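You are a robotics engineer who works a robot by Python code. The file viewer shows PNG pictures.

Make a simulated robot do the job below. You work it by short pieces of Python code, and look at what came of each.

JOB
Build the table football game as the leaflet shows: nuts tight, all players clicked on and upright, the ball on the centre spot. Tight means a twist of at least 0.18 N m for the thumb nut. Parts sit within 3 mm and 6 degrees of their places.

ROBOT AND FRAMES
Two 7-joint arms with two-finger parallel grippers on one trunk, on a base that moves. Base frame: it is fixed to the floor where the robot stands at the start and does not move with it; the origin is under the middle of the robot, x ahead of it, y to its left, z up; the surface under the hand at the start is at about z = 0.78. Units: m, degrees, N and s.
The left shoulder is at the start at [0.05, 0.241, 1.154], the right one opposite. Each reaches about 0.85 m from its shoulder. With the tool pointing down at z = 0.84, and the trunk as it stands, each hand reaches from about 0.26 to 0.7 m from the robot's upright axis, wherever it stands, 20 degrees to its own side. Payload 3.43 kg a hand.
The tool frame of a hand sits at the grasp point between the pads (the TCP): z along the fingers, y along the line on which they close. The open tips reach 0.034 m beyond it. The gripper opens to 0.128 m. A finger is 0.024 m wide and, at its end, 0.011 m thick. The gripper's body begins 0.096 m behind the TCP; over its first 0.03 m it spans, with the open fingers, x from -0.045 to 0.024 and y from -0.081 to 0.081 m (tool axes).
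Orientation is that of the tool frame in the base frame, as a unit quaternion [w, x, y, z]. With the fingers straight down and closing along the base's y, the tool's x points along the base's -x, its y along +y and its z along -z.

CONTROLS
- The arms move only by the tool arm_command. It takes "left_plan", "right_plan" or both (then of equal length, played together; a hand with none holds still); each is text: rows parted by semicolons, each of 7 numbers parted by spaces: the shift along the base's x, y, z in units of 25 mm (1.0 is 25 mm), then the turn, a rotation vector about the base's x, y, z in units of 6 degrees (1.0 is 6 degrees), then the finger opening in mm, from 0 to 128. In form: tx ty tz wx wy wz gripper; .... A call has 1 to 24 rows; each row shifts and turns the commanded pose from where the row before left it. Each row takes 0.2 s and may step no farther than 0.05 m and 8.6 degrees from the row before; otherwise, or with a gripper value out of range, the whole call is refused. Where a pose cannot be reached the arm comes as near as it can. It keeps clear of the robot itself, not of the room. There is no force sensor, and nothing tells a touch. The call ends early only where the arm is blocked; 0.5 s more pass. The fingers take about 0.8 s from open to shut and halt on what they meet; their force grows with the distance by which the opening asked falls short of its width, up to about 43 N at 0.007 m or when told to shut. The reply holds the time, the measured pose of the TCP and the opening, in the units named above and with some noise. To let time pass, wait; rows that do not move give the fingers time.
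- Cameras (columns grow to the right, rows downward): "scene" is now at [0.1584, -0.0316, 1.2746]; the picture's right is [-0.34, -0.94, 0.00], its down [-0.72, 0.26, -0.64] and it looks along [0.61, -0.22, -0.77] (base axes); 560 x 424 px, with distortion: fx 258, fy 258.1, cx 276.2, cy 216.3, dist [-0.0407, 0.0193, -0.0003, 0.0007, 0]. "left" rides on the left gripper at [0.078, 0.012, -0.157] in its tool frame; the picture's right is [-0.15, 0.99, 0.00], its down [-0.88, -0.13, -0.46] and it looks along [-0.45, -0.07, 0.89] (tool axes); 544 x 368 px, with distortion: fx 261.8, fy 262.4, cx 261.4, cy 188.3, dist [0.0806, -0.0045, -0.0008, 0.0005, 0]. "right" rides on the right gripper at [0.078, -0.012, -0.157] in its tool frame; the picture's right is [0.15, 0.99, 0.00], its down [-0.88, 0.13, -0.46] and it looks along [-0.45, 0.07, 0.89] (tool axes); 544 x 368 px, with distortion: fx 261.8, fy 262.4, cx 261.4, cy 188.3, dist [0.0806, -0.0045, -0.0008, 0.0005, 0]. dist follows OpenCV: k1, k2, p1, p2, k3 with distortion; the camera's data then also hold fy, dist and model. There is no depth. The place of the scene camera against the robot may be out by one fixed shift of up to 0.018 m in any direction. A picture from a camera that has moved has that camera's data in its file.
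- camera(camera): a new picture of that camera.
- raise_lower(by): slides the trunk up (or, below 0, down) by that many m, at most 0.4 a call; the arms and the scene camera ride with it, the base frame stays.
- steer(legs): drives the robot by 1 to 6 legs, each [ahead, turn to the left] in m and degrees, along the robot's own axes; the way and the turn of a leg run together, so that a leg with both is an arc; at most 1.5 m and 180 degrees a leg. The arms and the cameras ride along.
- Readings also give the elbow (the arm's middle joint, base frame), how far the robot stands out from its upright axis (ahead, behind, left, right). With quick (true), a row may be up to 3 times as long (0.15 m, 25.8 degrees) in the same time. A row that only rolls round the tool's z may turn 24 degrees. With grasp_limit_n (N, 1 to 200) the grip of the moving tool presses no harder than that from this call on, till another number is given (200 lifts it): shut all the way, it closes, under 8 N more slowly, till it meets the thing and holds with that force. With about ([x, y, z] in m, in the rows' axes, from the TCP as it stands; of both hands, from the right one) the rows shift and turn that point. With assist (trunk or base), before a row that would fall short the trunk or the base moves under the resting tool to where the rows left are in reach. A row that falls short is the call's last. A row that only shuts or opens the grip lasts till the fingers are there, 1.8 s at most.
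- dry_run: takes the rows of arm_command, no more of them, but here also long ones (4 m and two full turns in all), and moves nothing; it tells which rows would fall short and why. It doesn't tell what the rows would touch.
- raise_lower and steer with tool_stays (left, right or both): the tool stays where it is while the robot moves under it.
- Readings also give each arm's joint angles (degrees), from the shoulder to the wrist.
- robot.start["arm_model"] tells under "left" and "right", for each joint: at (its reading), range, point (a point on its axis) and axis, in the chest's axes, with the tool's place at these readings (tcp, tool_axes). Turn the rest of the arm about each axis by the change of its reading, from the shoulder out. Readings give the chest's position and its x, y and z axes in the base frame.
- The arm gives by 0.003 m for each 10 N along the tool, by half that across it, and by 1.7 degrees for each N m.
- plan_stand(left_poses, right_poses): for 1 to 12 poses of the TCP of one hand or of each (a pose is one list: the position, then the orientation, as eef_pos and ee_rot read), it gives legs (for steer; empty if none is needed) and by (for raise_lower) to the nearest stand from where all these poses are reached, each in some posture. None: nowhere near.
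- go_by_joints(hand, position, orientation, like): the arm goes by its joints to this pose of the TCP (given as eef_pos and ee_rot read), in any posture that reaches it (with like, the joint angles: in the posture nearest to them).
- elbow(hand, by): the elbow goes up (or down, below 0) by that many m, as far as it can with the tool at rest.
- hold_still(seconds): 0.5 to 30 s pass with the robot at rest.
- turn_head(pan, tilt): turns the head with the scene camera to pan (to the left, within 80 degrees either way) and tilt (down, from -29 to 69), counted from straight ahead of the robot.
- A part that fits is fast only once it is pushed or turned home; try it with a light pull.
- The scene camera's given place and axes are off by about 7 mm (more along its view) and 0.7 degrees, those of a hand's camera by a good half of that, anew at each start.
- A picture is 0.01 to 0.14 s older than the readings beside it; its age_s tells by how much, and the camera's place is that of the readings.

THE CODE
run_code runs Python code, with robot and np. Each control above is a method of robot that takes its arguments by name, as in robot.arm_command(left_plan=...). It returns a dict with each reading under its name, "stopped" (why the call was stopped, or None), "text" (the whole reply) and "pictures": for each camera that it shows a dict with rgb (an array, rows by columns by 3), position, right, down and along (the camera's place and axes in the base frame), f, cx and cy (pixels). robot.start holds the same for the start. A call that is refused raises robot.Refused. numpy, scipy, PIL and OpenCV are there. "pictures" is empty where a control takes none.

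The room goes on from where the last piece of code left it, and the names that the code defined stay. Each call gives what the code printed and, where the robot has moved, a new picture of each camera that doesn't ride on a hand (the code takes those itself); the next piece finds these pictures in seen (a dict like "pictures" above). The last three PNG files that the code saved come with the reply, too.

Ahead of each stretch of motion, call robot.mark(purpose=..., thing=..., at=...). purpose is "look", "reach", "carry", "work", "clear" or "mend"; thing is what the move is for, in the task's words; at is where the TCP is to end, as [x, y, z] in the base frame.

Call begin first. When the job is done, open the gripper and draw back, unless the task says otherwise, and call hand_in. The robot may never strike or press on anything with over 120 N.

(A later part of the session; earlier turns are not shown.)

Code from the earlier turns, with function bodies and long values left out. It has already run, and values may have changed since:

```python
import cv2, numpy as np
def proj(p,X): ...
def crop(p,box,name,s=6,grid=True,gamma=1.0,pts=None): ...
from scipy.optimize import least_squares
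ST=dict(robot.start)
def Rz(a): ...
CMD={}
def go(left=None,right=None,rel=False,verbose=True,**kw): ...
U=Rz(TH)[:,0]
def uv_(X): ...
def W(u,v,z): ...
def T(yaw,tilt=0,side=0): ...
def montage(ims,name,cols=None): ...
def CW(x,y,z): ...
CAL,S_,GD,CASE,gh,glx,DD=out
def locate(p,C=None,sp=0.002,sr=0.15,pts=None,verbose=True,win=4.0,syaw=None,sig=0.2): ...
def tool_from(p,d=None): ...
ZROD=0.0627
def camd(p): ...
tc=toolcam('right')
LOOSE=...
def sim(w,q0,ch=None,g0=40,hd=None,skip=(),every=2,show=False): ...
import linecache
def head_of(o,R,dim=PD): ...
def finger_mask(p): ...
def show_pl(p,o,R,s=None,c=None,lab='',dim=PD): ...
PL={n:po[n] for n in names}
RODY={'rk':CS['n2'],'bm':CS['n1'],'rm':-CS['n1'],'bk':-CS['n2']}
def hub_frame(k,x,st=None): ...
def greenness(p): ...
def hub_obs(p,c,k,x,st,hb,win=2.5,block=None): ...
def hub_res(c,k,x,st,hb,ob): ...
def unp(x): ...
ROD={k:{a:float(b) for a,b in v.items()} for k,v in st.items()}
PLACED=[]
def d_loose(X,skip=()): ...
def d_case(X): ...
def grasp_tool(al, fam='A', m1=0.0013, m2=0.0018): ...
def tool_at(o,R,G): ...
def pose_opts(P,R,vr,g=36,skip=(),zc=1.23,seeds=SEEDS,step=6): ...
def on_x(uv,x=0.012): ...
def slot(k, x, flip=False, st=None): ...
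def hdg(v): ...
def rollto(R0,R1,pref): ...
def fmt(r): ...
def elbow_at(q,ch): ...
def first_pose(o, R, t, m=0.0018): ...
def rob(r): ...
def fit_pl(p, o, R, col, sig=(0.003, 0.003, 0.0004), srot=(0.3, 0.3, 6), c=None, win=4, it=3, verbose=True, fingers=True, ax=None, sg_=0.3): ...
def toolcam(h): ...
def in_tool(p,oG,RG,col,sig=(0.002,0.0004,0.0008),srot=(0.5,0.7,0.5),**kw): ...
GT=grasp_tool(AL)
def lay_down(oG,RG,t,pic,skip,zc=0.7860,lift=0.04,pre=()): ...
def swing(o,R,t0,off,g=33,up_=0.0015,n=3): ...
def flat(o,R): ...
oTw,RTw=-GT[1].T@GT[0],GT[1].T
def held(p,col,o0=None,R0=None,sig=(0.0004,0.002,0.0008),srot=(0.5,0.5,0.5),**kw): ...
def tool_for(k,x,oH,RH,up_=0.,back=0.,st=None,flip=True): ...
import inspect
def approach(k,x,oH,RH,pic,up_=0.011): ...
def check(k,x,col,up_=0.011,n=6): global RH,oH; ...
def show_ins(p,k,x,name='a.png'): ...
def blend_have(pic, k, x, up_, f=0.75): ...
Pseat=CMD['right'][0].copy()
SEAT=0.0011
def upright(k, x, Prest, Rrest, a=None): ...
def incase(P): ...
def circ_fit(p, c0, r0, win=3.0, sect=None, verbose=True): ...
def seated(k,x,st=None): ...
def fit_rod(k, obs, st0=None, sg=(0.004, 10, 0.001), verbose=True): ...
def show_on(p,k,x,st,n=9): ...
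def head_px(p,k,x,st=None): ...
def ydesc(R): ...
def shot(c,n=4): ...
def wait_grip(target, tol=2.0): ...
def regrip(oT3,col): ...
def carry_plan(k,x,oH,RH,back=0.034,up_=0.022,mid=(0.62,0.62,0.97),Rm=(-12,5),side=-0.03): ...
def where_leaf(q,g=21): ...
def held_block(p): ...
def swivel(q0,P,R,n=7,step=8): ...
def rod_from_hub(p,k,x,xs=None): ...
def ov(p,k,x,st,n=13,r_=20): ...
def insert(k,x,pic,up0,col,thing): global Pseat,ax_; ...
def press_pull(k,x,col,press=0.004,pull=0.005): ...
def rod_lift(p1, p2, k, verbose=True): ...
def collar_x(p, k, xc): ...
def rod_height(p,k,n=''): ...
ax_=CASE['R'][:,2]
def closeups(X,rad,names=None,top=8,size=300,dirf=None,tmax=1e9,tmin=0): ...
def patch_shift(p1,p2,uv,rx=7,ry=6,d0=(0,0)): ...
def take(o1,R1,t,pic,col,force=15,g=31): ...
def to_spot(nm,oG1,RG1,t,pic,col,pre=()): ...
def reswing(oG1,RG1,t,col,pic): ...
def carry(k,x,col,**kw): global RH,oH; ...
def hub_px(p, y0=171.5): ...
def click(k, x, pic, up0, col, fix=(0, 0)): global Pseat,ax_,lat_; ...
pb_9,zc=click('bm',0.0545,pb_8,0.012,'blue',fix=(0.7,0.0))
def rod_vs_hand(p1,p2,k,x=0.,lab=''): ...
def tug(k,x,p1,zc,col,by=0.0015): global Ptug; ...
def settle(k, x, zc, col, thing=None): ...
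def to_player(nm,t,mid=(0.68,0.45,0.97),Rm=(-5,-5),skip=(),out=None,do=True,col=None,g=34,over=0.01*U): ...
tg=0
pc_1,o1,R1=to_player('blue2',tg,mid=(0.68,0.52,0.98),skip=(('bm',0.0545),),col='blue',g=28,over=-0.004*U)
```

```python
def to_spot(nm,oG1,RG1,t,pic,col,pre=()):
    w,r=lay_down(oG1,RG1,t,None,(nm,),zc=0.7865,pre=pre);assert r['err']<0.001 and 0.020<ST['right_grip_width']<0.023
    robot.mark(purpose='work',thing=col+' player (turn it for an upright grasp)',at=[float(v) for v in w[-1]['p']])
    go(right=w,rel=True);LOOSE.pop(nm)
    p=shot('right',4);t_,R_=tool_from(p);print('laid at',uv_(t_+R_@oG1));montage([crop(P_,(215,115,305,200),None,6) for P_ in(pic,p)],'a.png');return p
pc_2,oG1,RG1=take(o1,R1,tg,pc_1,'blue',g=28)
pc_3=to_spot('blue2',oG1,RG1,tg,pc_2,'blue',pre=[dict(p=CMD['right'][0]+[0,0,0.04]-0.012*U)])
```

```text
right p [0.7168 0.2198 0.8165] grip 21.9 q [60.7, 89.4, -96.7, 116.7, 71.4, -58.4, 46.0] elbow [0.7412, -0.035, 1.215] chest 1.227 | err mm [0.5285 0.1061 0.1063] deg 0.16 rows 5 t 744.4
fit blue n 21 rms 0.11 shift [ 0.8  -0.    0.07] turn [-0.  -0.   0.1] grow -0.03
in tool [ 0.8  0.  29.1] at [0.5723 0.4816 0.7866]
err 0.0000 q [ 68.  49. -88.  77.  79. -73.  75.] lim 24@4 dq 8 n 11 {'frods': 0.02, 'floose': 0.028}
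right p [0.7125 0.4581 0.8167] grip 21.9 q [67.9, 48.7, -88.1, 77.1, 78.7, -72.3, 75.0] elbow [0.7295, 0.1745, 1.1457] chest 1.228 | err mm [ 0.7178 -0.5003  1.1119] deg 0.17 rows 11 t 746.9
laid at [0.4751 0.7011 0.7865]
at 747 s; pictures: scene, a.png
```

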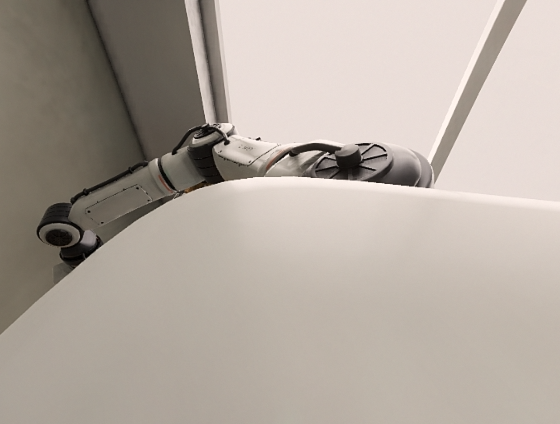

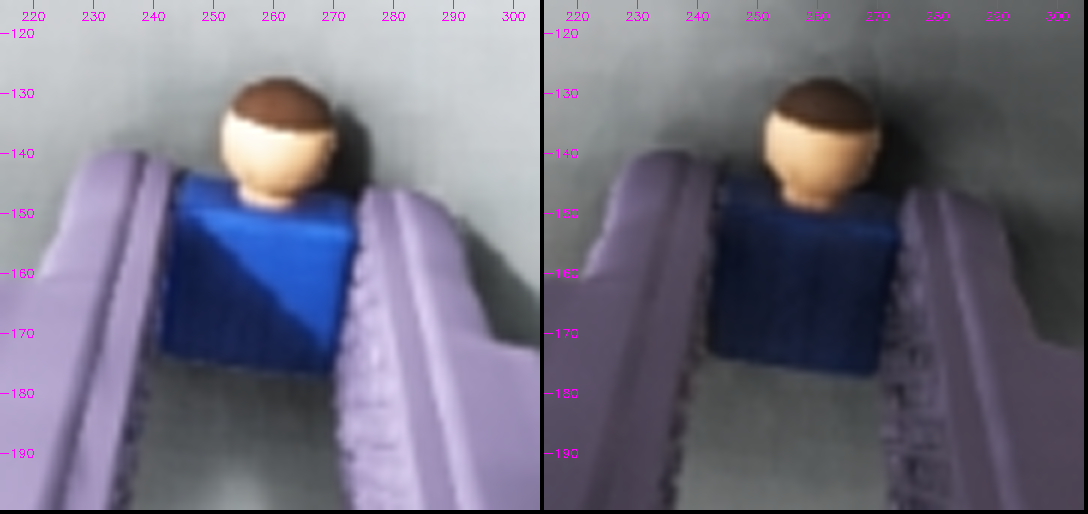

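```python
oT3,pc_5=reswing(oG1,RG1,tg,'blue',pc_3)
```

```text
right p [0.7125 0.4582 0.8166] grip 32.7 q [67.9, 48.7, -88.1, 77.1, 78.7, -72.3, 75.0] elbow [0.7295, 0.1745, 1.1457] chest 1.228 | err mm [ 0.7178 -0.4003  1.0119] deg 0.17 rows 1 t 747.7
fit blue n 53 rms 0.35 shift [-0.05 -0.04 -0.02] turn [0.  0.1 1.9] grow -0.12
err 0.0000 q [  61.   42. -106.  103.   12.  -92.  127.] lim 23@6 dq 10 n 8 {'floose': 0.031}
right p [0.6875 0.4488 0.8131] grip 32.7 q [61.0, 42.0, -105.7, 103.3, 12.3, -91.5, 126.5] elbow [0.7064, 0.1911, 1.1036] chest 1.226 | err mm [0.6119 1.0476 0.2118] deg 0.17 rows 8 t 749.7
fit blue n 22 rms 0.07 shift [ 0.38 -0.5  -1.01] turn [ 0.  -0.  -0.4] grow 0.01
player axes err [ 0.74 -1.34 -0.16] [-0.1 -0.4  0. ] z 0.7864 0.7854
at 750 s; pictures: scene, a.png
```

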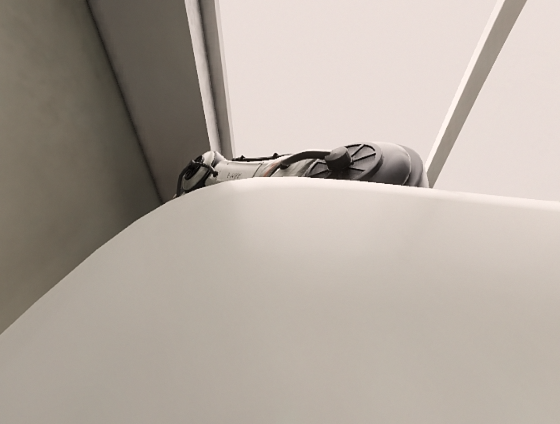

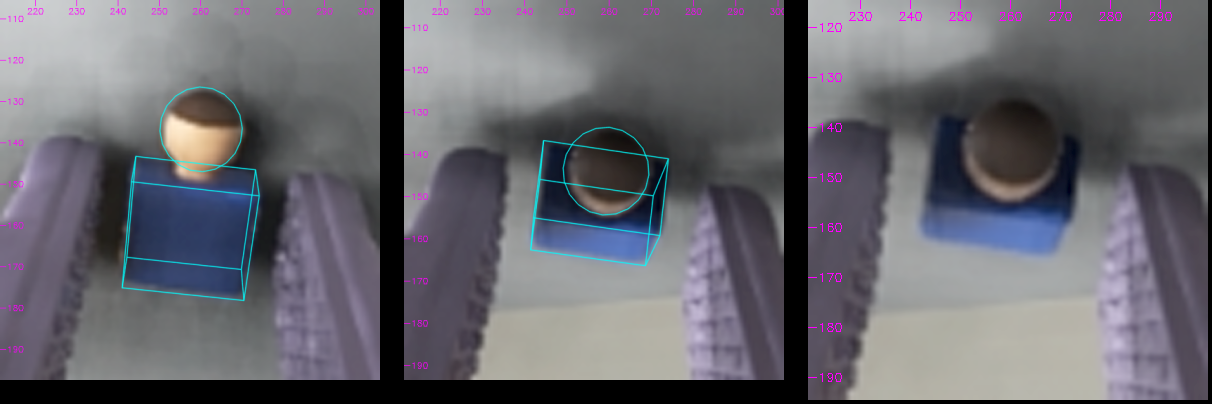

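```python
def regrip(oT3,col,dyaw=0.):
    Pn,Rn=CMD['right'];R2_=Rz(dyaw)@Rn;o_=Pn+Rn@(oTw+(oT3-oTw)*0.85)
    go(right=[dict(p=o_-R2_@oTw,R=R2_,g=28,n=1,blend=0),dict(g=0,n=1,gnow=True)],rel=True,grasp_limit_n=30);wait_grip(21.2,1.5)
    p=shot('right',6);oH,RH=held(p,col);hc=circ_fit(p,proj(tc,head_of(oH,RH)[None])[0],9.9,2)[0];print('head model',proj(tc,head_of(oH,RH)[None])[0].round(2));return oH,RH
print(ydesc(CMD['right'][1]),circ_fit(pc_5,proj(tc,head_of(oT3,RTw)[None])[0],9.9,2)[0],proj(tc,head_of(oT3,RTw)[None]),proj(tc,head_of(oT3,(CMD['right'][1].T@Rz(-1.6)@CMD['right'][1])@RTw)[None]))
oH,RH=regrip(oT3,'blue',-1.6)
pc_7,st=carry('bm',0,'blue')
```

```text
circle [260.36 144.26] 9.95 n 29 med 0.11
(np.float64(46.8), np.float64(52.0)) [260.3583 144.2641] [[259.0942 143.9617]] [[259.8117 144.0679]]
right p [0.6878 0.4477 0.8112] grip 21.2 q [60.6, 41.3, -105.1, 102.4, 13.0, -92.4, 126.9] elbow [0.7034, 0.1926, 1.1031] chest 1.226 | err mm [ 0.8246 -0.2085 -0.5459] deg 0.25 rows 2 t 751.6
fit blue n 15 rms 0.09 shift [-0.   -0.26  0.01] turn [-0.   0.   0.1] grow -0.01
   held: off in player axes (across, chest, up) [-0.   -0.26  0.01] turn [-0.   0.   0.1]
circle [260.22 145.73] 9.89 n 26 med 0.09
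head model [260.   145.55]
err 0.0000 q [  91.  107. -120.   81.  130.  -32.  125.] lim 20@6 dq 8 n 26 {'fcase': 0.055, 'frods': 0.008, 'floose': 0.021} leaf 0.099
right p [0.9522 0.1428 0.9075] grip 21.2 q [87.4, 114.1, -113.4, 85.4, 127.3, -35.1, 125.5] elbow [0.6707, -0.1416, 1.2208] chest 1.224 | err mm [ 0.9798  1.9511 -0.2637] deg 0.24 rows 24 t 756.9
locate: n 163 rms 0.07 d mm [ 0.68 -0.69 -0.87] deg [ 0.12 -0.1   0.11] sd [0.5  0.28 0.13]
fit blue n 16 rms 0.07 shift [ 0.   -0.14 -0.01] turn [-0.  -0.  -0.1] grow -0.04
   held: off in player axes (across, chest, up) [-0.  -0.4  0. ] turn [-0.  0.  0.]
circle [260.17 145.67] 9.86 n 36 med 0.07
head model [260.03 145.36]
bm from hub: s 1.79 a 0.60 dy 0.72 was 0.88 0.56 0.85 n [39, 24] peg tip moved [ 0.91 -0.15 -0.  ]
at 757 s; pictures: scene, r.png, a.png
```

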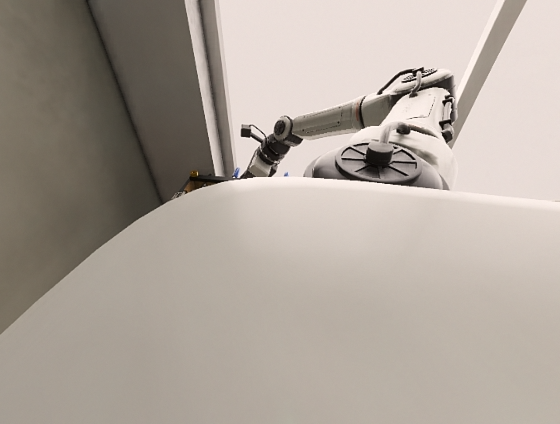

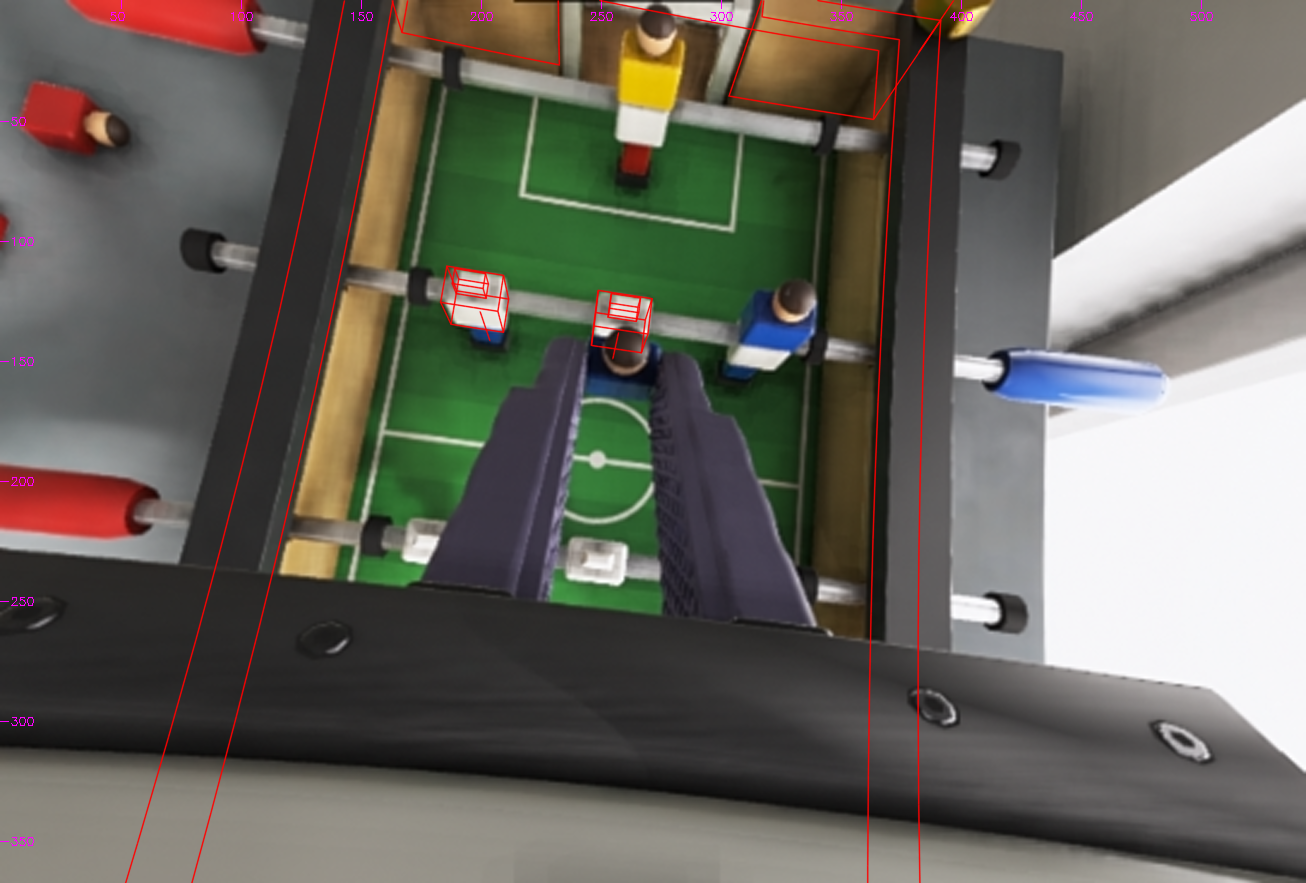

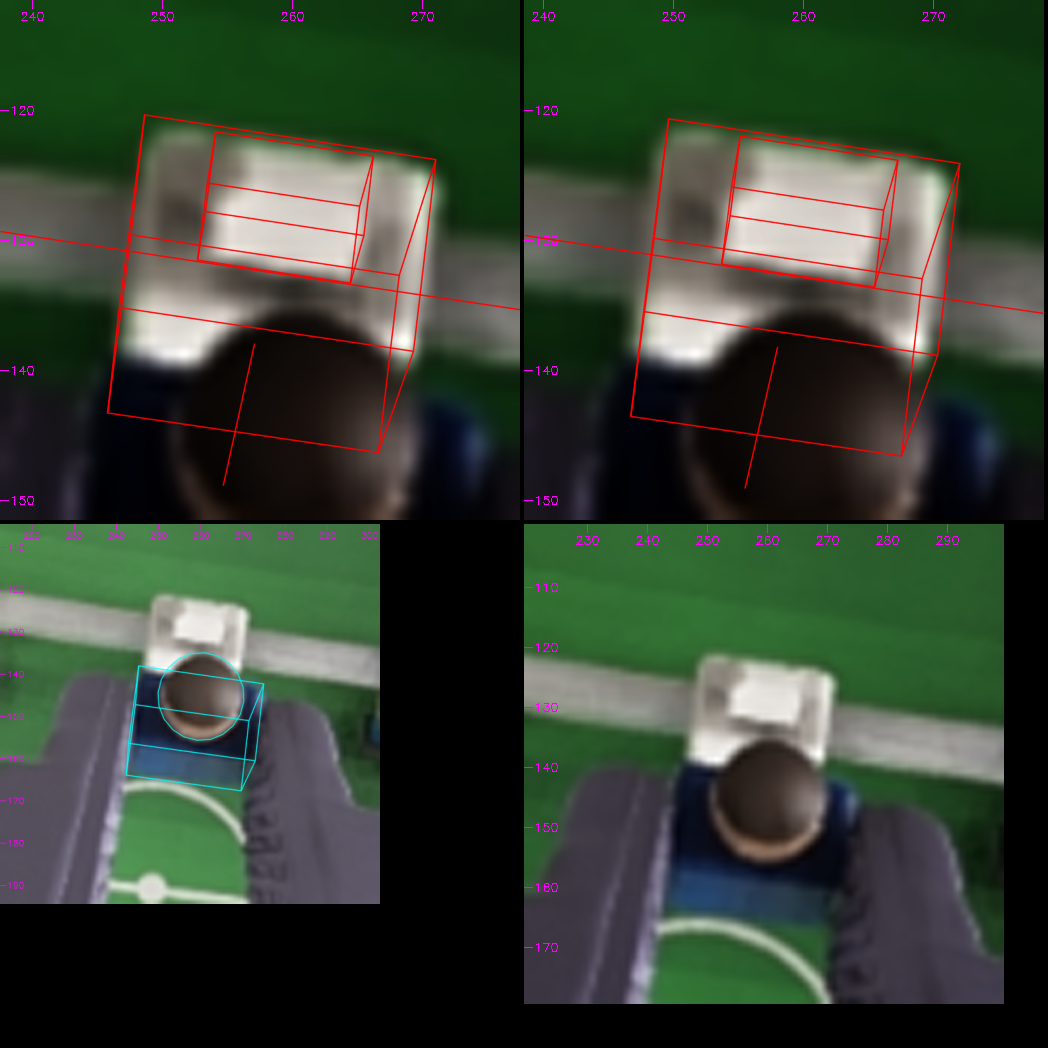

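```python
def over_peg(k,x,pic,col):
    approach(k,x,oH,RH,pic,0.012);p=check(k,x,col,0.012);show_ins(p,k,x)
    h=tool_from(p);w=tool_for(k,x,oH,RH,0.012);e=hub_frame(k,x)[1].T@(h[0]+h[1]@oH-w[0]-w[1]@oH)*1e3;up_=12+e[2];m=hub_px(p);chest=(RTw.T@(oH-oTw))[1]*1e3
    ex=-(m[2]-(0.2-0.07*(up_-1.5)))/1.22;ey=(m[3]-(3.75+0.25*(up_-10)+1.25*(chest-0.2)))/1.2
    print('error by model (%.2f %.2f), by hub edges (%.2f %.2f)'%(e[0],e[1],ex,ey),m);return p,(0.6*(ex-e[0]),0.35*(ey-e[1]))
ROD['bm']=dict(st,s=0.0015)
pc_8,fix=over_peg('bm',0,pc_7,'blue');print(fix)
```

```text
right p [0.9649 0.1711 0.8985] grip 21.2 q [90.4, 107.9, -118.4, 80.7, 130.7, -32.8, 124.6] elbow [0.6917, -0.1159, 1.2169] chest 1.231 | err mm [ 1.6631  0.4209 -0.1863] deg 0.20 rows 3 t 757.8
locate: n 155 rms 0.08 d mm [-0.59 -1.25  0.24] deg [ 0.13 -0.28  0.04] sd [0.48 0.31 0.13]
fit blue n 16 rms 0.08 shift [ 0.   -0.13  0.03] turn [ 0.  -0.  -0.1] grow 0.04
   held: off in player axes (across, chest, up) [ 0.   -0.54  0.03] turn [-0. -0. -0.]
have-want (case axes) mm [ 0.71 -0.57 -0.22] deg [ 0.3   0.14 -0.04]
error by model (0.67 -0.44), by hub edges (1.10 0.06) [-13.05   9.3   -1.87   3.38]
(np.float64(0.258048735667762), np.float64(0.17473969558381736))
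at 758 s; pictures: scene, a.png
```

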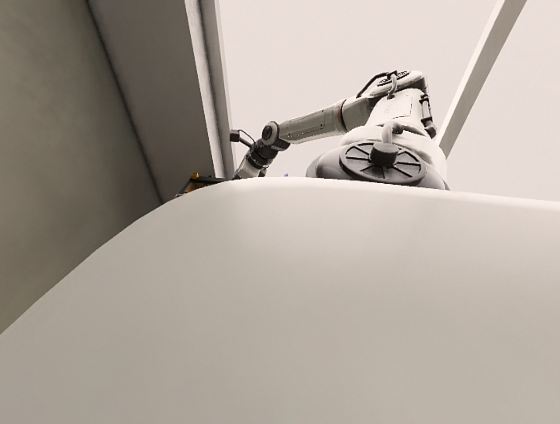

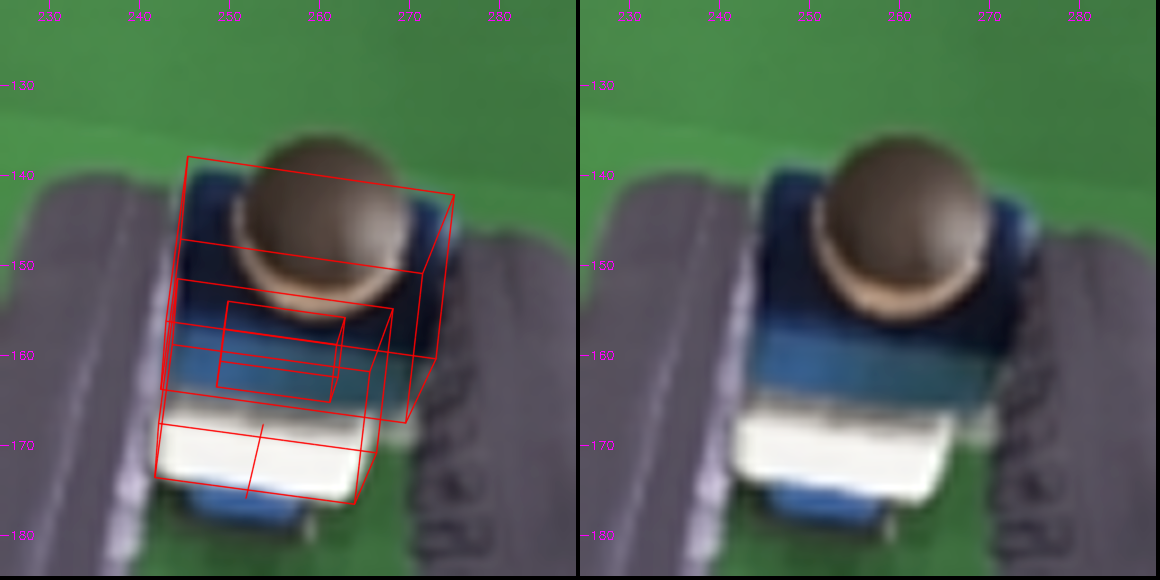

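```python
pc_9,zc=click('bm',0,pc_8,0.012,'blue',fix=fix)
if zc<0.0022: pc_10,res=tug('bm',0,pc_9,zc,'blue',0.0014)
```

```text
right p [0.9645 0.1717 0.8886] grip 21.2 q [91.1, 106.8, -121.0, 80.0, 132.4, -31.3, 123.0] elbow [0.6938, -0.115, 1.2174] chest 1.231 | err mm [ 1.6838 -0.5831  3.3827] deg 0.26 rows 6 t 759.2
locate: n 156 rms 0.08 d mm [ 0.03 -0.55  0.24] deg [ 0.1  -0.24  0.05] sd [0.44 0.27 0.11]
fit blue n 16 rms 0.11 shift [ 0.   -0.09  0.  ] turn [-0.  -0.  -0.1] grow -0.01
   held: off in player axes (across, chest, up) [ 0.   -0.63  0.03] turn [-0.  -0.  -0.1]
have-want (case axes) mm [-0.53 -0.32  1.17] deg [ 0.03 -0.1  -0.11]
stops at 1.18 mm [-11.52  11.64   0.06   2.6 ]
right p [0.9633 0.1723 0.889 ] grip 21.2 q [90.1, 107.0, -119.8, 80.4, 131.3, -31.6, 124.2] elbow [0.693, -0.1133, 1.2181] chest 1.230 | err mm [ 0.7932  0.8159 -1.5918] deg 0.25 rows 2 t 759.9
locate: n 158 rms 0.08 d mm [-0.27 -1.64  0.32] deg [ 0.1  -0.28  0.01] sd [0.45 0.27 0.11]
fit blue n 16 rms 0.11 shift [ 0.    0.02 -0.01] turn [-0.  -0.  -0.1] grow -0.02
   held: off in player axes (across, chest, up) [ 0.   -0.61  0.02] turn [-0.  -0.1 -0.3]
have-want (case axes) mm [-0.37 -0.38  1.78] deg [-0.33 -0.04 -0.23]
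 against the hand the rod sank 0.16 mm (n 7, worst 0.29 px), the case 0.50 mm
[-11.78  11.18  -0.3    2.48]
at 760 s; pictures: scene, a.png
```

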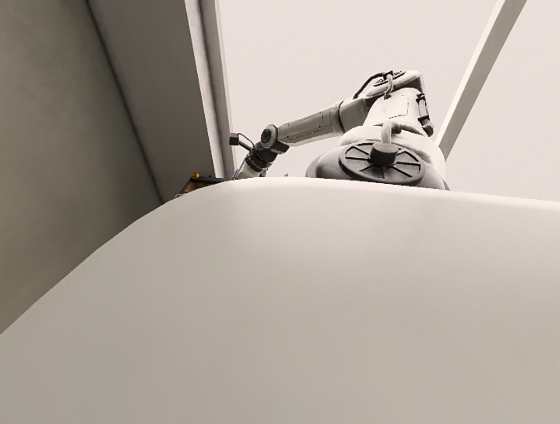

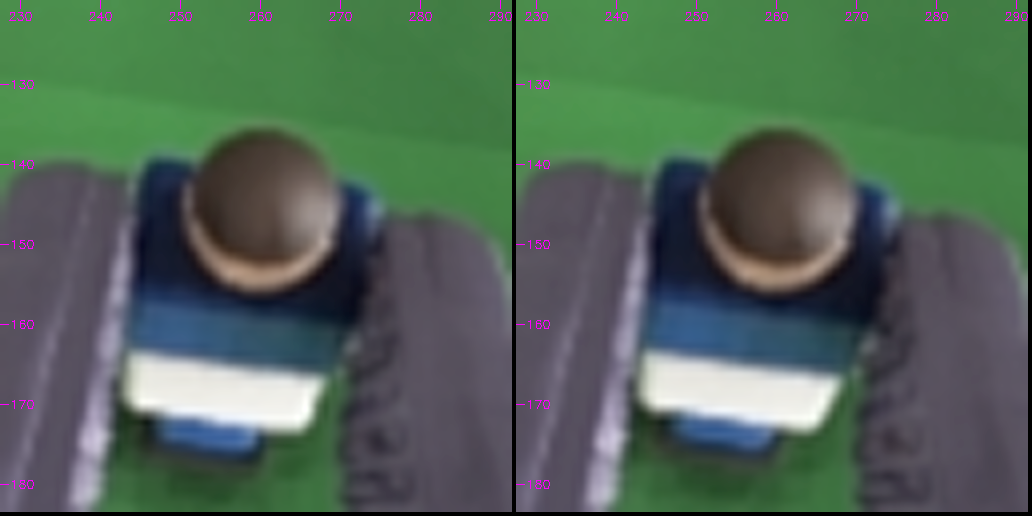

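```python
def rod_patches(p1,p2,k,x):
    c=camd(p1);st=ROD[k];hs=-1 if k[0]=='r' else 1;fm=finger_mask(p1);P_=lambda x_,z=0,y=0:CW(x_+st['s'],RODY[k]+st['dy']+y,ZROD+st['dz']+z);A=[];b=[]
    pts=[(x_,0) for x_ in(-0.076,0.076,hs*0.141,-hs*0.139)]+[(x_,z) for x_ in(-0.0545,0,0.0545) if abs(x_-x)>0.01 for z in((0.0,0.034) if (k,x_) in PLACED else (0.008,))]+[(x,-0.012),(x,-0.04)]
    for x_,z in pts:
        X=P_(x_,z,-0.006 if z<0 else 0);uv=proj(c,X[None])[0]
        if not(12<uv[0]<532 and 8<uv[1]<360) or (z>=0 and fm[int(uv[1])-4:int(uv[1])+5,int(uv[0])-8:int(uv[0])+9].any()): continue
        s_,e_=patch_shift(p1,p2,uv,*((13,2) if z<0 else (12,11) if z>0.03 else (7,3)));o_=P_(x)
        J=np.array([(proj(c,(X+d_)[None])[0]-uv) for d_ in[CASE['R'][:,i]*1e-3 for i in range(3)]+[np.cross(CASE['R'][:,i],X-o_)*np.radians(1) for i in range(3)]]).T;A.append(J[0]);b.append(s_[0]);print('  x %.3f z %.3f shift'%(x_,z),s_.round(2),'%.2f'%e_,'per mm of lift %.2f'%J[0,2])
    A=np.array(A)[:,[0,2,4]];s=least_squares(lambda v:np.r_[A@v-b,v[2]*0.1],[0,0,0],loss='soft_l1',f_scale=0.08);print('slide %.2f lift %.2f roll %.2f'%tuple(s.x),s.fun.round(2));print('held head',patch_shift(p1,p2,(260,146),11,11)[0].round(2))
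rod_patches(pc_9,pc_10,'bm',0)
```

```text
x -0.076 z 0.000 shift [-0.13 -0.42] 0.06 per mm of lift -0.37
  x 0.076 z 0.000 shift [-0.24  0.32] 0.10 per mm of lift 0.51
  x 0.141 z 0.000 shift [-0.59  0.15] 0.26 per mm of lift 0.88
  x -0.139 z 0.000 shift [-0.16 -0.43] 0.12 per mm of lift -0.85
  x -0.054 z 0.008 shift [0.01 0.03] 0.12 per mm of lift -0.24
  x 0.054 z 0.034 shift [0.01 0.66] 0.09 per mm of lift 0.56
  x 0.000 z -0.012 shift [-0.13 -0.23] 0.09 per mm of lift 0.08
  x 0.000 z -0.040 shift [-0.01 -0.09] 0.13 per mm of lift 0.07
slide -0.01 lift -0.20 roll 0.17 [ 0.11  0.01  0.03 -0.04  0.02 -0.08  0.06 -0.13  0.02]
held head [0.01 0.01]
at 760 s; pictures: none, as the robot has not moved
```

```python
pc_11,res=tug('bm',0,pc_9,zc,'blue',0.0021);rod_patches(pc_10,pc_11,'bm',0)
```

```text
right p [0.9633 0.1724 0.8893] grip 21.2 q [90.1, 107.0, -119.7, 80.5, 131.2, -31.5, 124.2] elbow [0.693, -0.1133, 1.2181] chest 1.230 | err mm [ 0.7959  0.9227 -1.9917] deg 0.32 rows 2 t 760.4
locate: n 157 rms 0.08 d mm [-0.15 -1.58  0.36] deg [ 0.07 -0.26  0.01] sd [0.45 0.28 0.11]
fit blue n 16 rms 0.09 shift [ 0.   -0.   -0.01] turn [-0.  -0.  -0.1] grow -0.01
   held: off in player axes (across, chest, up) [ 0.   -0.61  0.01] turn [-0.  -0.1 -0.3]
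have-want (case axes) mm [-0.35 -0.21  2.12] deg [-0.33 -0.09 -0.25]
 against the hand the rod sank 0.15 mm (n 7, worst 0.30 px), the case 0.81 mm
[-11.71  11.35  -0.18   2.47]
  x -0.076 z 0.000 shift [0.1  0.19] 0.05 per mm of lift -0.37
  x 0.076 z 0.000 shift [ 0.07 -0.16] 0.06 per mm of lift 0.51
  x 0.141 z 0.000 shift [ 0.07 -0.06] 0.18 per mm of lift 0.88
  x -0.139 z 0.000 shift [-0.09  0.2 ] 0.16 per mm of lift -0.85
  x -0.054 z 0.008 shift [-0.    0.05] 0.11 per mm of lift -0.24
  x 0.054 z 0.034 shift [ 0.01 -0.09] 0.06 per mm of lift 0.55
  x 0.000 z -0.012 shift [0.04 0.  ] 0.02 per mm of lift 0.08
  x 0.000 z -0.040 shift [-0.02 -0.01] 0.04 per mm of lift 0.06
slide 0.01 lift 0.07 roll 0.01 [-0.11 -0.02 -0.01  0.03  0.01  0.05 -0.02  0.04  0.  ]
held head [ 0.   -0.01]
at 760 s; pictures: scene, a.png
```

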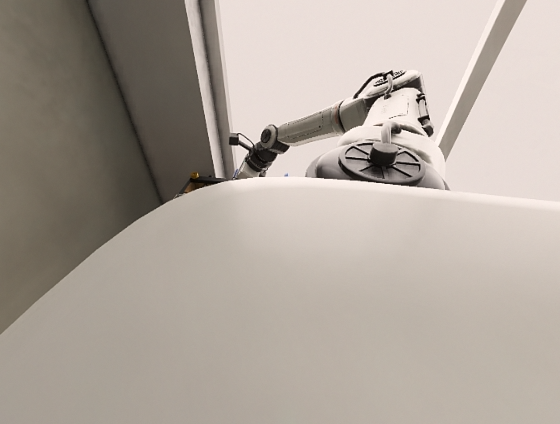

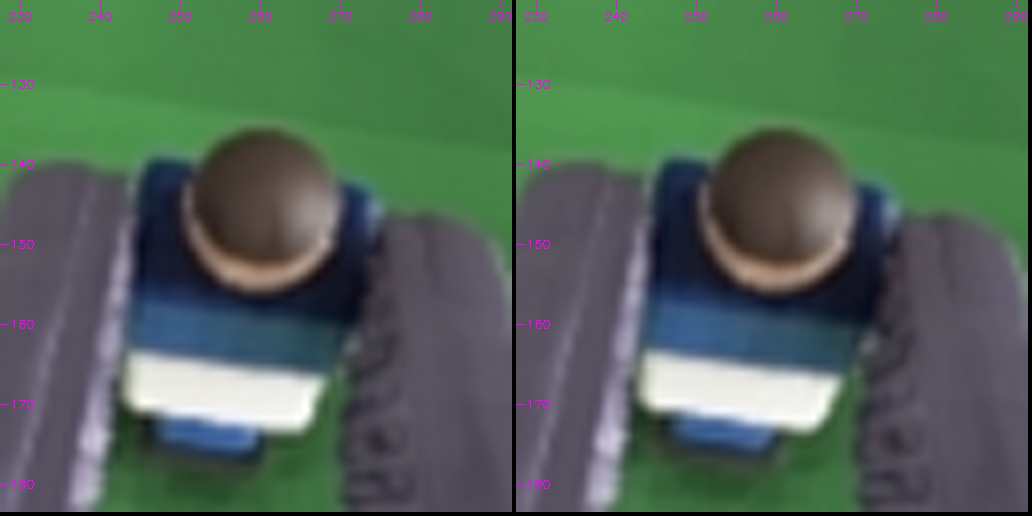

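```python
ROD['bm']=dict(ROD['bm'],s=0.0012)
pc_12=settle('bm',0,zc,'blue')
Pn,Rn=CMD['right'];out=[dict(p=Pn+[0,0,0.02],v=0.025),dict(p=Pn+[0,0,0.065]-0.015*U,R=T(-78,-22))]
for nm in('red1','red2','red3'):
    o,R=PL[nm];Pf,Rf=tool_at(o,R,GT);f=hdg(R[:,2])+180;print(nm,'direct',ydesc(Rf))
    for mids in([(-5,0)],[(-100,0)],[(-5,0),(100,10)],[(-170,0)]):
        w=out+[dict(p=W(0.68-0.05*i,0.58,0.99),R=T(*m),g=32) for i,m in enumerate(mids)]+[dict(p=Pf+[0,0,0.07],R=Rf),dict(p=Pf)]
        r=sim(w,ST['right_joint angles'],g0=32,skip=(nm,('bm',0)),every=2);print('   ',mids,fmt(r))
```

```text
right p [0.9633 0.1734 0.8893] grip 21.7 q [89.7, 106.9, -119.4, 80.5, 131.0, -31.6, 124.8] elbow [0.6948, -0.1124, 1.2193] chest 1.230 | err mm [ 1.7325  1.0186 -0.3742] deg 0.24 rows 3 t 761.4
right p [0.9633 0.1734 0.8893] grip 30.6 q [89.8, 106.8, -119.5, 80.5, 131.0, -31.7, 124.7] elbow [0.6948, -0.1124, 1.2193] chest 1.230 | err mm [ 1.7325  1.0186 -0.3742] deg 0.26 rows 1 t 762.2
locate: n 162 rms 0.08 d mm [-0.93 -3.66  0.3 ] deg [ 0.06 -0.24  0.07] sd [0.41 0.29 0.12]
bm s 0.28 mm  a -0.34 deg  dy 0.61 mm sd [0.06 0.22 0.11] n [(34, 0), (10, 40), (1, 21)] rms 0.98
red1 direct (np.float64(91.6), np.float64(52.0))
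    [(-5, 0)] err 0.0000 q [  78.   86. -146.  119.  -48.  -43.  131.] lim 0@3 dq 22 n 29 {'leaf': 0.036, 'table': 0.042, 'rods': -0.0, 'frods': 0.02, 'floose': 0.018}
    [(-100, 0)] err 0.5045 q [ 19.   1.  22.   2. 164. -34. 172.] lim 0@4 dq 19 n 32 {'leaf': 0.009, 'table': -0.222, 'case': -0.044, 'fcase': -0.011, 'rods': -0.037, 'frods': -0.003, 'loose': -0.005, 'floose': 0.018}
    [(-5, 0), (100, 10)] err 0.0000 q [  78.   86. -146.  119.  -48.  -43.  131.] lim 0@3 dq 35 n 34 {'leaf': 0.048, 'table': 0.042, 'rods': -0.0, 'frods': 0.02, 'floose': 0.018}
    [(-170, 0)] err 0.8415 q [ 164.  147. -126.    2.  124.  -76.  172.] lim 0@2 dq 20 n 32 {'leaf': -0.058, 'fleaf': 0.0, 'table': -0.171, 'case': 0.029, 'fcase': 0.051, 'frods': 0.019, 'floose': 0.018}
red2 direct (np.float64(-179.0), np.float64(52.0))
    [(-5, 0)] err 0.4872 q [  69.  100. -147.   61.  164.  -86.  172.] lim 0@3 dq 36 n 38 {'fleaf': 0.0, 'case': 0.009, 'fcase': -0.011, 'rods': 0.053, 'frods': -0.004, 'loose': 0.019, 'floose': 0.013}
    [(-100, 0)] err 0.4465 q [   8.   60.  -73.    2.  158. -113.  172.] lim 0@4 dq 18 n 22 {'leaf': -0.0, 'fleaf': 0.051, 'table': 0.008, 'case': -0.027, 'fcase': -0.014, 'rods': -0.002, 'frods': -0.005, 'loose': -0.005, 'floose': 0.003}
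    [(-5, 0), (100, 10)] err 0.0106 q [  51.   45.  -57.   12.  119. -101. -135.] lim 10@4 dq 29 n 40 {'table': 0.047, 'case': -0.005, 'fcase': 0.022, 'rods': -0.003, 'frods': -0.009, 'loose': -0.001, 'floose': 0.014}
    [(-170, 0)] err 0.4334 q [  10.   60.  -83.    2.  164. -112.  172.] lim 0@4 dq 22 n 24 {'leaf': 0.004, 'fleaf': 0.056, 'table': 0.007, 'case': -0.029, 'fcase': -0.022, 'rods': -0.004, 'frods': 0.02, 'loose': -0.007, 'floose': 0.018}
red3 direct (np.float64(-72.6), np.float64(52.0))
    [(-5, 0)] err 0.0249 q [  66.   15.  -99.   21.   86. -114.  170.] lim 0@6 dq 18 n 26 {'table': 0.053, 'frods': 0.02, 'floose': 0.018}
    [(-100, 0)] err 0.1315 q [  70.   13. -125.   21.  111. -109.  169.] lim 0@7 dq 17 n 17 {'table': 0.053, 'fcase': 0.015, 'frods': -0.003, 'floose': 0.018}
    [(-5, 0), (100, 10)] err 0.0233 q [  65.   14.  -91.   18.   79. -115.  168.] lim 0@6 dq 16 n 51 {'table': 0.052, 'frods': 0.02, 'floose': 0.018}
    [(-170, 0)] err 0.3865 q [  65.   15.  -95.   20.   83. -115.  169.] lim 0@4 dq 27 n 31 {'table': 0.053, 'fcase': -0.007, 'frods': -0.01, 'floose': 0.003}
at 762 s; pictures: scene, a.png
```

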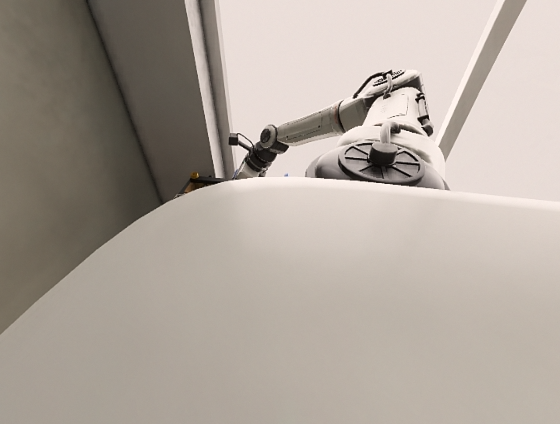

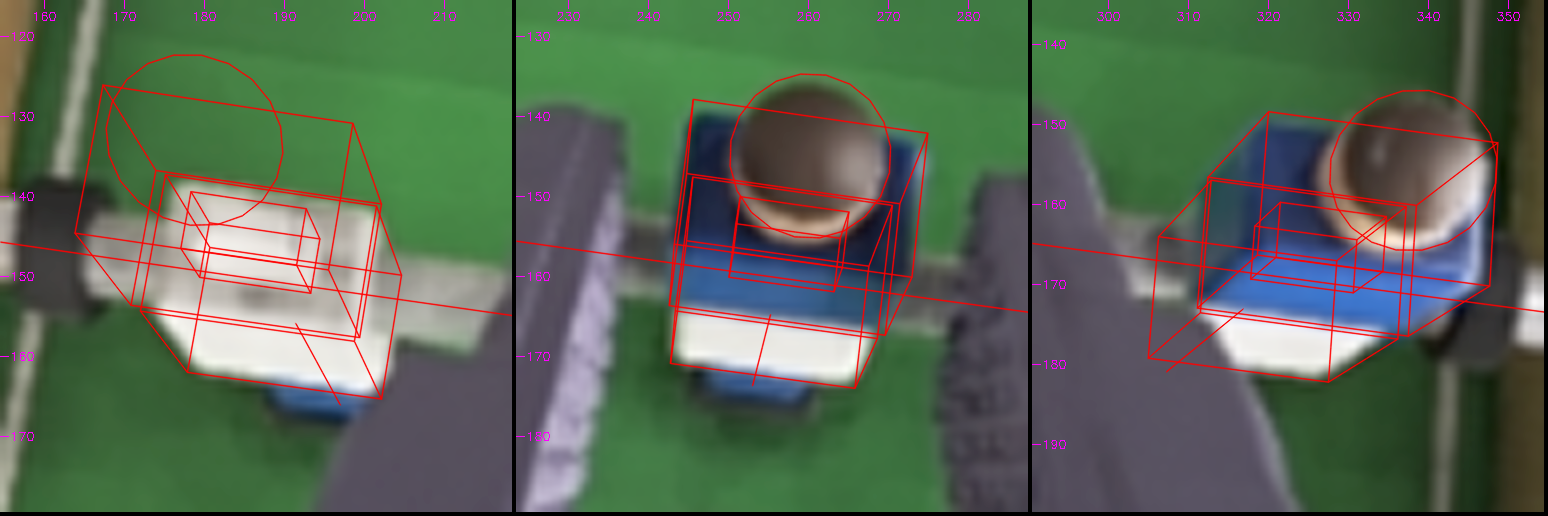

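```python
XO=0.0538;XS=(-XO,0,XO);PLACED[:]=[(k,np.sign(x)*XO if x else 0) for k,x in PLACED]
for f_ in('carry','settle','rod_vs_hand','rod_patches'):
    src=inspect.getsource(globals()[f_]).replace('(-0.0545,0,0.0545)','XS');fn='patched_'+f_;linecache.cache[fn]=(len(src),None,src.splitlines(True),fn);exec(compile(src,fn,'exec'),globals())
print(fit_rod('bm',[(pc_12,x_,'blue',head_px(pc_12,'bm',x_)) if ('bm',x_) in PLACED else (pc_12,x_,None,None) for x_ in XS]))
sk=(('bm',0),)
for t in(0,-10): to_player('red1',t,mid=(0.68,0.56,0.98),skip=sk,do=False,g=32)
for t in(0,-15,15):
    to_player('red2',t,mid=(0.66,0.58,0.98),Rm=(45,0),skip=sk,do=False,g=32,over=-0.01*U)
for t in(0,-15,-30,-45):
    to_player('red3',t,mid=(0.66,0.58,0.97),Rm=(-75,(t-22)/2),skip=sk,do=False,g=32)
```

```text
Traceback (most recent call last):
  File "code387", line 3, in <module>
    src=inspect.getsource(globals()[f_]).replace('(-0.0545,0,0.0545)','XS');fn='patched_'+f_;linecache.cache[fn]=(len(src),None,src.splitlines(True),fn);exec(compile(src,fn,'exec'),globals())
                                                                                                                                                              ~~~~~~~^^^^^^^^^^^^^^^
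  File "patched_carry", line 6
    free=[x_ for x_ inXS if (k,x_) not in PLACED];st=rod_from_hub(p,k,x,free)
                    ^^^^
SyntaxError: 'in' expected after for-loop variables
at 762 s; pictures: none, as the robot has not moved
```

```python
def patch(f_,a,b):
    src=inspect.getsource(globals()[f_]);assert a in src,f_;src=src.replace(a,b);fn='patched_%s_%d'%(f_,len(linecache.cache));linecache.cache[fn]=(len(src),None,src.splitlines(True),fn);exec(compile(src,fn,'exec'),globals())
for f_ in('carry','settle','rod_vs_hand','rod_patches'): patch(f_,'(-0.0545,0,0.0545)',' XS')
print(PLACED);ROD['bm']=fit_rod('bm',[(pc_12,x_,'blue',head_px(pc_12,'bm',x_)) if ('bm',x_) in PLACED else (pc_12,x_,None,None) for x_ in XS])
sk=(('bm',0),)
for t in(0,-10): to_player('red1',t,mid=(0.68,0.56,0.98),skip=sk,do=False,g=32)
for t in(0,-15,15):
    to_player('red2',t,mid=(0.66,0.58,0.98),Rm=(45,0),skip=sk,do=False,g=32,over=-0.01*U)
for t in(0,-15,-30,-45):
    to_player('red3',t,mid=(0.66,0.58,0.97),Rm=(-75,(t-22)/2),skip=sk,do=False,g=32)
```

```text
[('rk', 0), ('bk', 0), ('bm', np.float64(0.0538)), ('bm', 0)]
bm s 0.15 mm  a 0.17 deg  dy 0.52 mm sd [0.06 0.21 0.1 ] n [(34, 0), (10, 40), (0, 19)] rms 0.57
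red1 0 err 0.0000 q [ 66.  74. -95. 103.  76. -64.  31.] lim 29@6 dq 10 n 28 {'frods': 0.02, 'floose': 0.017}
red1 -10 err 0.0000 q [ 67.  67. -93.  93.  84. -75.  26.] lim 28@6 dq 10 n 28 {'rods': 0.048, 'frods': 0.02, 'floose': 0.017}
red2 0 err 0.0000 q [ 68.  67. -93.  88.  81. -66. -67.] lim 27@6 dq 10 n 39 {'frods': 0.02, 'floose': 0.017}
red2 -15 err 0.0000 q [ 70.  61. -97.  94.  65. -75. -51.] lim 27@6 dq 10 n 39 {'frods': 0.02, 'floose': 0.017}
red2 15 err 0.0000 q [ 64.  69. -89.  78. 102. -64. -88.] lim 27@6 dq 10 n 39 {'case': 0.053, 'rods': 0.049, 'frods': 0.009, 'floose': 0.017}
red3 0 err 0.1508 q [  92.   66. -114.   80.   97.  -69.  172.] lim 0@7 dq 59 n 15 {'fcase': 0.039, 'frods': -0.008, 'floose': 0.017}
red3 -15 err 0.1273 q [ 24.  78. -44.  94.  81. -58. 172.] lim 0@7 dq 17 n 14 {'case': 0.054, 'fcase': 0.05, 'frods': -0.009, 'floose': 0.013}
red3 -30 err 0.1089 q [ 16.  86. -55. 100.  85. -23. 172.] lim 0@7 dq 57 n 14 {'case': 0.002, 'fcase': 0.057, 'rods': 0.015, 'frods': 0.006, 'floose': -0.005}
red3 -45 err 0.0875 q [  55.   89. -111.  106.  106.   10.  149.] lim 2@7 dq 20 n 14 {'table': 0.056, 'case': 0.018, 'rods': 0.004, 'frods': 0.016, 'floose': -0.005}
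at 762 s; pictures: none, as the robot has not moved
```

```python
tg=0;pd_1,o1,R1=to_player('red1',tg,mid=(0.68,0.56,0.98),skip=sk,col='red',g=32)
```

```text
red1 0 err 0.0000 q [ 66.  74. -95. 103.  76. -64.  31.] lim 29@6 dq 10 n 28 {'frods': 0.02, 'floose': 0.017}
right p [0.7269 0.3132 0.8456] grip 30.6 q [65.9, 76.1, -90.2, 105.6, 77.7, -68.9, 30.3] elbow [0.7521, 0.0372, 1.1923] chest 1.232 | err mm [ 1.1001  1.0061 -0.4659] deg 0.26 rows 28 t 769.5
fit red n 44 rms 0.15 shift [ 0.17 -0.93  0.01] turn [ 0.  -0.   0.3] grow 0.14
at 769 s; pictures: scene, a.png
```

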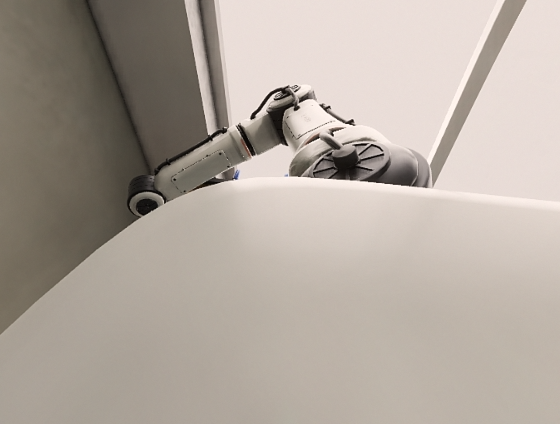

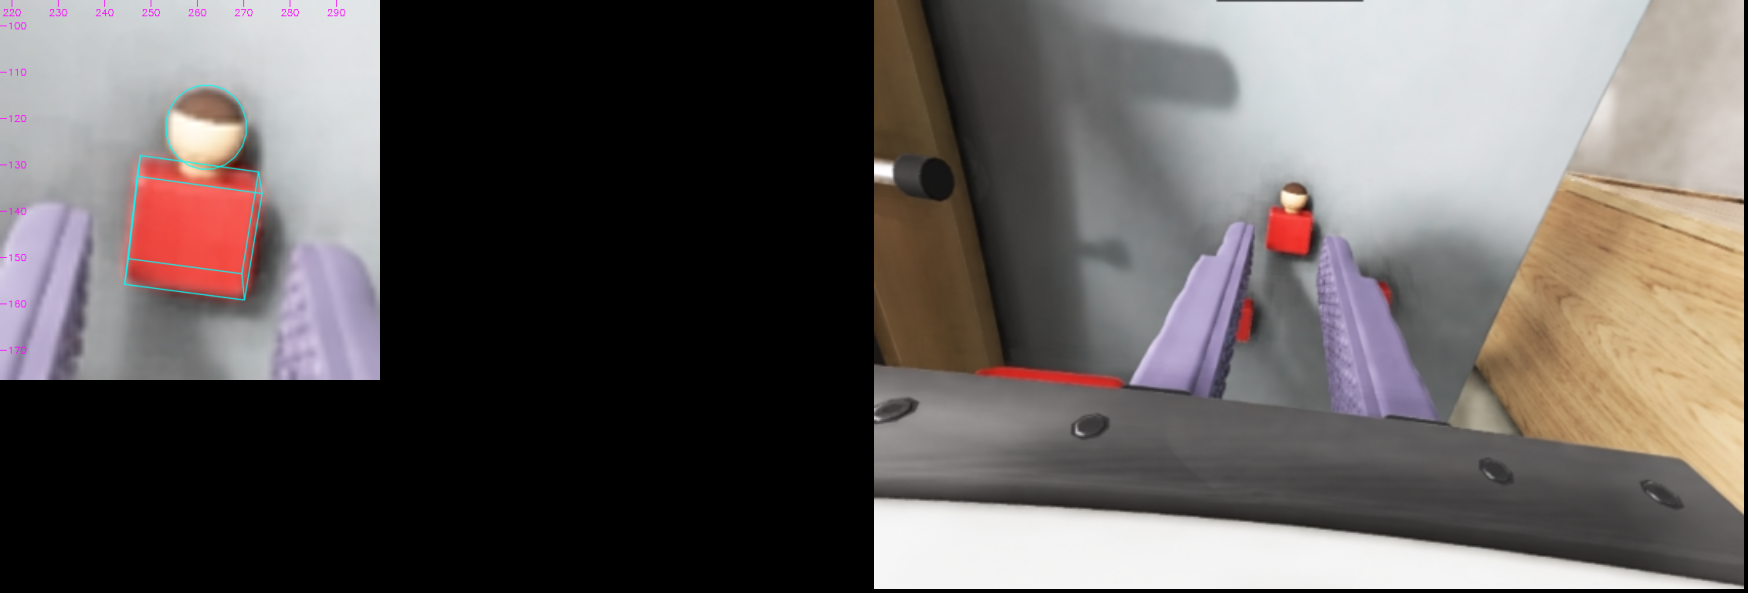

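```python
patch('reswing',"o2,R2=fit_pl(pa_,o0,R0_,col,sig=(0.002,0.002,0.0004))","o2,R2=fit_pl(pa_,o0,R0_,col,sig=(0.002,0.002,0.0004),srot=(0.3,0.3,0.25))")
def head_yaw(p,oT):
    # turn about the vertical that would square the lying player to the fingers, from where his head shows
    Rn=CMD['right'][1];a=proj(tc,head_of(oT,RTw)[None])[0];b=proj(tc,head_of(oT,(Rn.T@Rz(1.)@Rn)@RTw)[None])[0];h=circ_fit(p,a,9.9,2,verbose=False)[0];y=(h[0]-0.35-a[0])/(b[0]-a[0]);print('head',h.round(2),'model',a.round(2),'yaw %.2f'%y);return y
pd_2,oG1,RG1=take(o1,R1,tg,pd_1,'red')
pd_3=to_spot('red1',oG1,RG1,tg,pd_2,'red')
oT3,pd_5=reswing(oG1,RG1,tg,'red',pd_3);dyaw=head_yaw(pd_5,oT3)
```

```text
right p [0.7262 0.3091 0.8152] grip 22.0 q [68.2, 74.3, -97.6, 103.9, 76.0, -64.1, 31.3] elbow [0.7537, 0.0429, 1.1869] chest 1.229 | err mm [ 2.5008  0.2805 -0.1366] deg 0.26 rows 5 t 771.1
fit red n 21 rms 0.15 shift [0.18 0.   0.01] turn [ 0.1  0.  -0.1] grow 0.00
in tool [ 0.2  0.  29. ] at [0.5444 0.5688 0.7861]
err 0.0000 q [ 70.  49. -92.  77.  81. -71.  76.] lim 38@4 dq 8 n 11 {'frods': 0.06, 'floose': 0.024}
right p [0.7124 0.4602 0.8148] grip 21.9 q [69.3, 48.1, -90.7, 75.9, 80.4, -71.1, 74.2] elbow [0.7263, 0.18, 1.1525] chest 1.230 | err mm [ 1.1924  1.8315 -0.7298] deg 0.39 rows 11 t 773.6
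laid at [0.475  0.7039 0.7872]
right p [0.7124 0.4602 0.8147] grip 32.8 q [69.3, 48.1, -90.7, 75.9, 80.4, -71.1, 74.7] elbow [0.7277, 0.1736, 1.1537] chest 1.230 | err mm [ 1.1924  1.8315 -0.8298] deg 0.31 rows 1 t 774.3
fit red n 53 rms 0.21 shift [ 0.2  -0.02  0.03] turn [ 0. -0. -0.] grow 0.18
err 0.0000 q [  64.   40. -109.  102.   15.  -92.  130.] lim 23@6 dq 10 n 8 {'floose': 0.031}
right p [0.6878 0.4499 0.813 ] grip 32.8 q [63.5, 40.3, -108.8, 101.7, 15.3, -91.6, 129.4] elbow [0.7038, 0.1994, 1.111] chest 1.229 | err mm [1.1367 1.5426 0.0625] deg 0.21 rows 8 t 776.4
fit red n 35 rms 0.08 shift [-0.03  0.15 -0.34] turn [0. 0. 0.] grow -0.12
player axes err [-0.42 -1.37 -0.7 ] [0.1 0.1 0.1] z 0.7867 0.7863
head [261.17 144.54] model [260.72 144.45] yaw -0.23
at 776 s; pictures: scene, a.png
```

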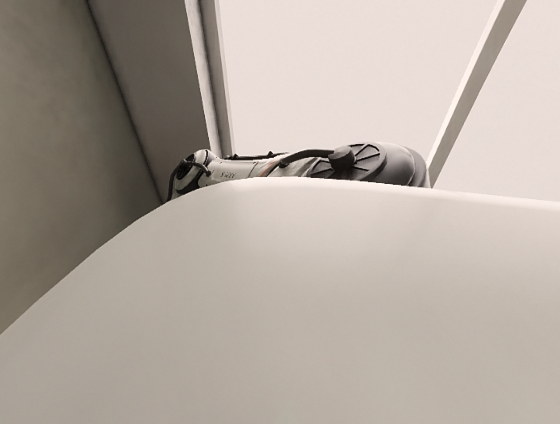

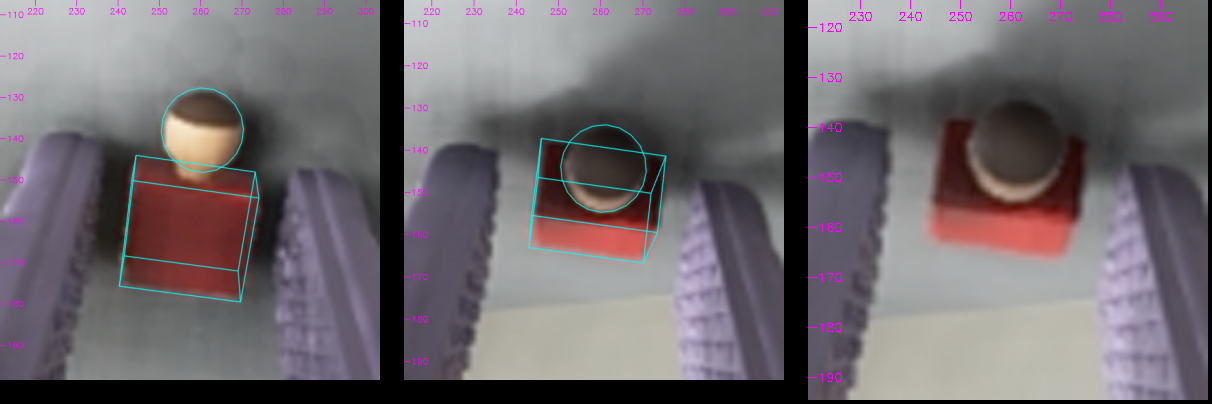

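```python
oH,RH=regrip(oT3,'red',dyaw)
pd_7,st=carry('rm',XO,'red')
```

```text
right p [0.6881 0.4519 0.8114] grip 21.2 q [63.3, 40.2, -108.7, 101.3, 15.2, -91.4, 129.3] elbow [0.7006, 0.1994, 1.1117] chest 1.229 | err mm [ 1.0595  2.8925 -0.3749] deg 0.31 rows 2 t 777.3
fit red n 15 rms 0.09 shift [-0.   -0.22  0.01] turn [-0.   0.   0.1] grow -0.00
   held: off in player axes (across, chest, up) [-0.   -0.22  0.01] turn [-0.   0.   0.1]
circle [260.07 145.65] 9.93 n 26 med 0.07
head model [259.99 145.6 ]
err 0.0000 q [ 105.  116. -125.   68.  130.  -47.  110.] lim 21@2 dq 8 n 25 {'case': 0.054, 'fcase': 0.018, 'frods': 0.009, 'loose': 0.054, 'floose': 0.034} leaf 0.074
right p [0.9717 0.0394 0.9106] grip 21.1 q [100.9, 121.0, -117.3, 71.2, 126.6, -51.5, 111.5] elbow [0.6461, -0.1645, 1.1925] chest 1.230 | err mm [1.1875 1.6103 1.4348] deg 0.20 rows 24 t 782.6
locate: n 179 rms 0.11 d mm [ 0.27 -1.04  0.5 ] deg [ 0.06 -0.19  0.22] sd [0.32 0.23 0.19]
fit red n 16 rms 0.07 shift [ 0.   -0.08  0.05] turn [ 0. -0. -0.] grow 0.09
   held: off in player axes (across, chest, up) [-0.   -0.31  0.06] turn [0.  0.  0.1]
circle [260.13 145.58] 9.9 n 35 med 0.11
head model [260.02 145.44]
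rm from hub: s 2.51 a -0.17 dy 0.06 was 2.28 -0.80 -0.26 n [58, 39, 25] peg tip moved [0.23 0.16 0.  ]
at 783 s; pictures: scene, r.png, a.png
```

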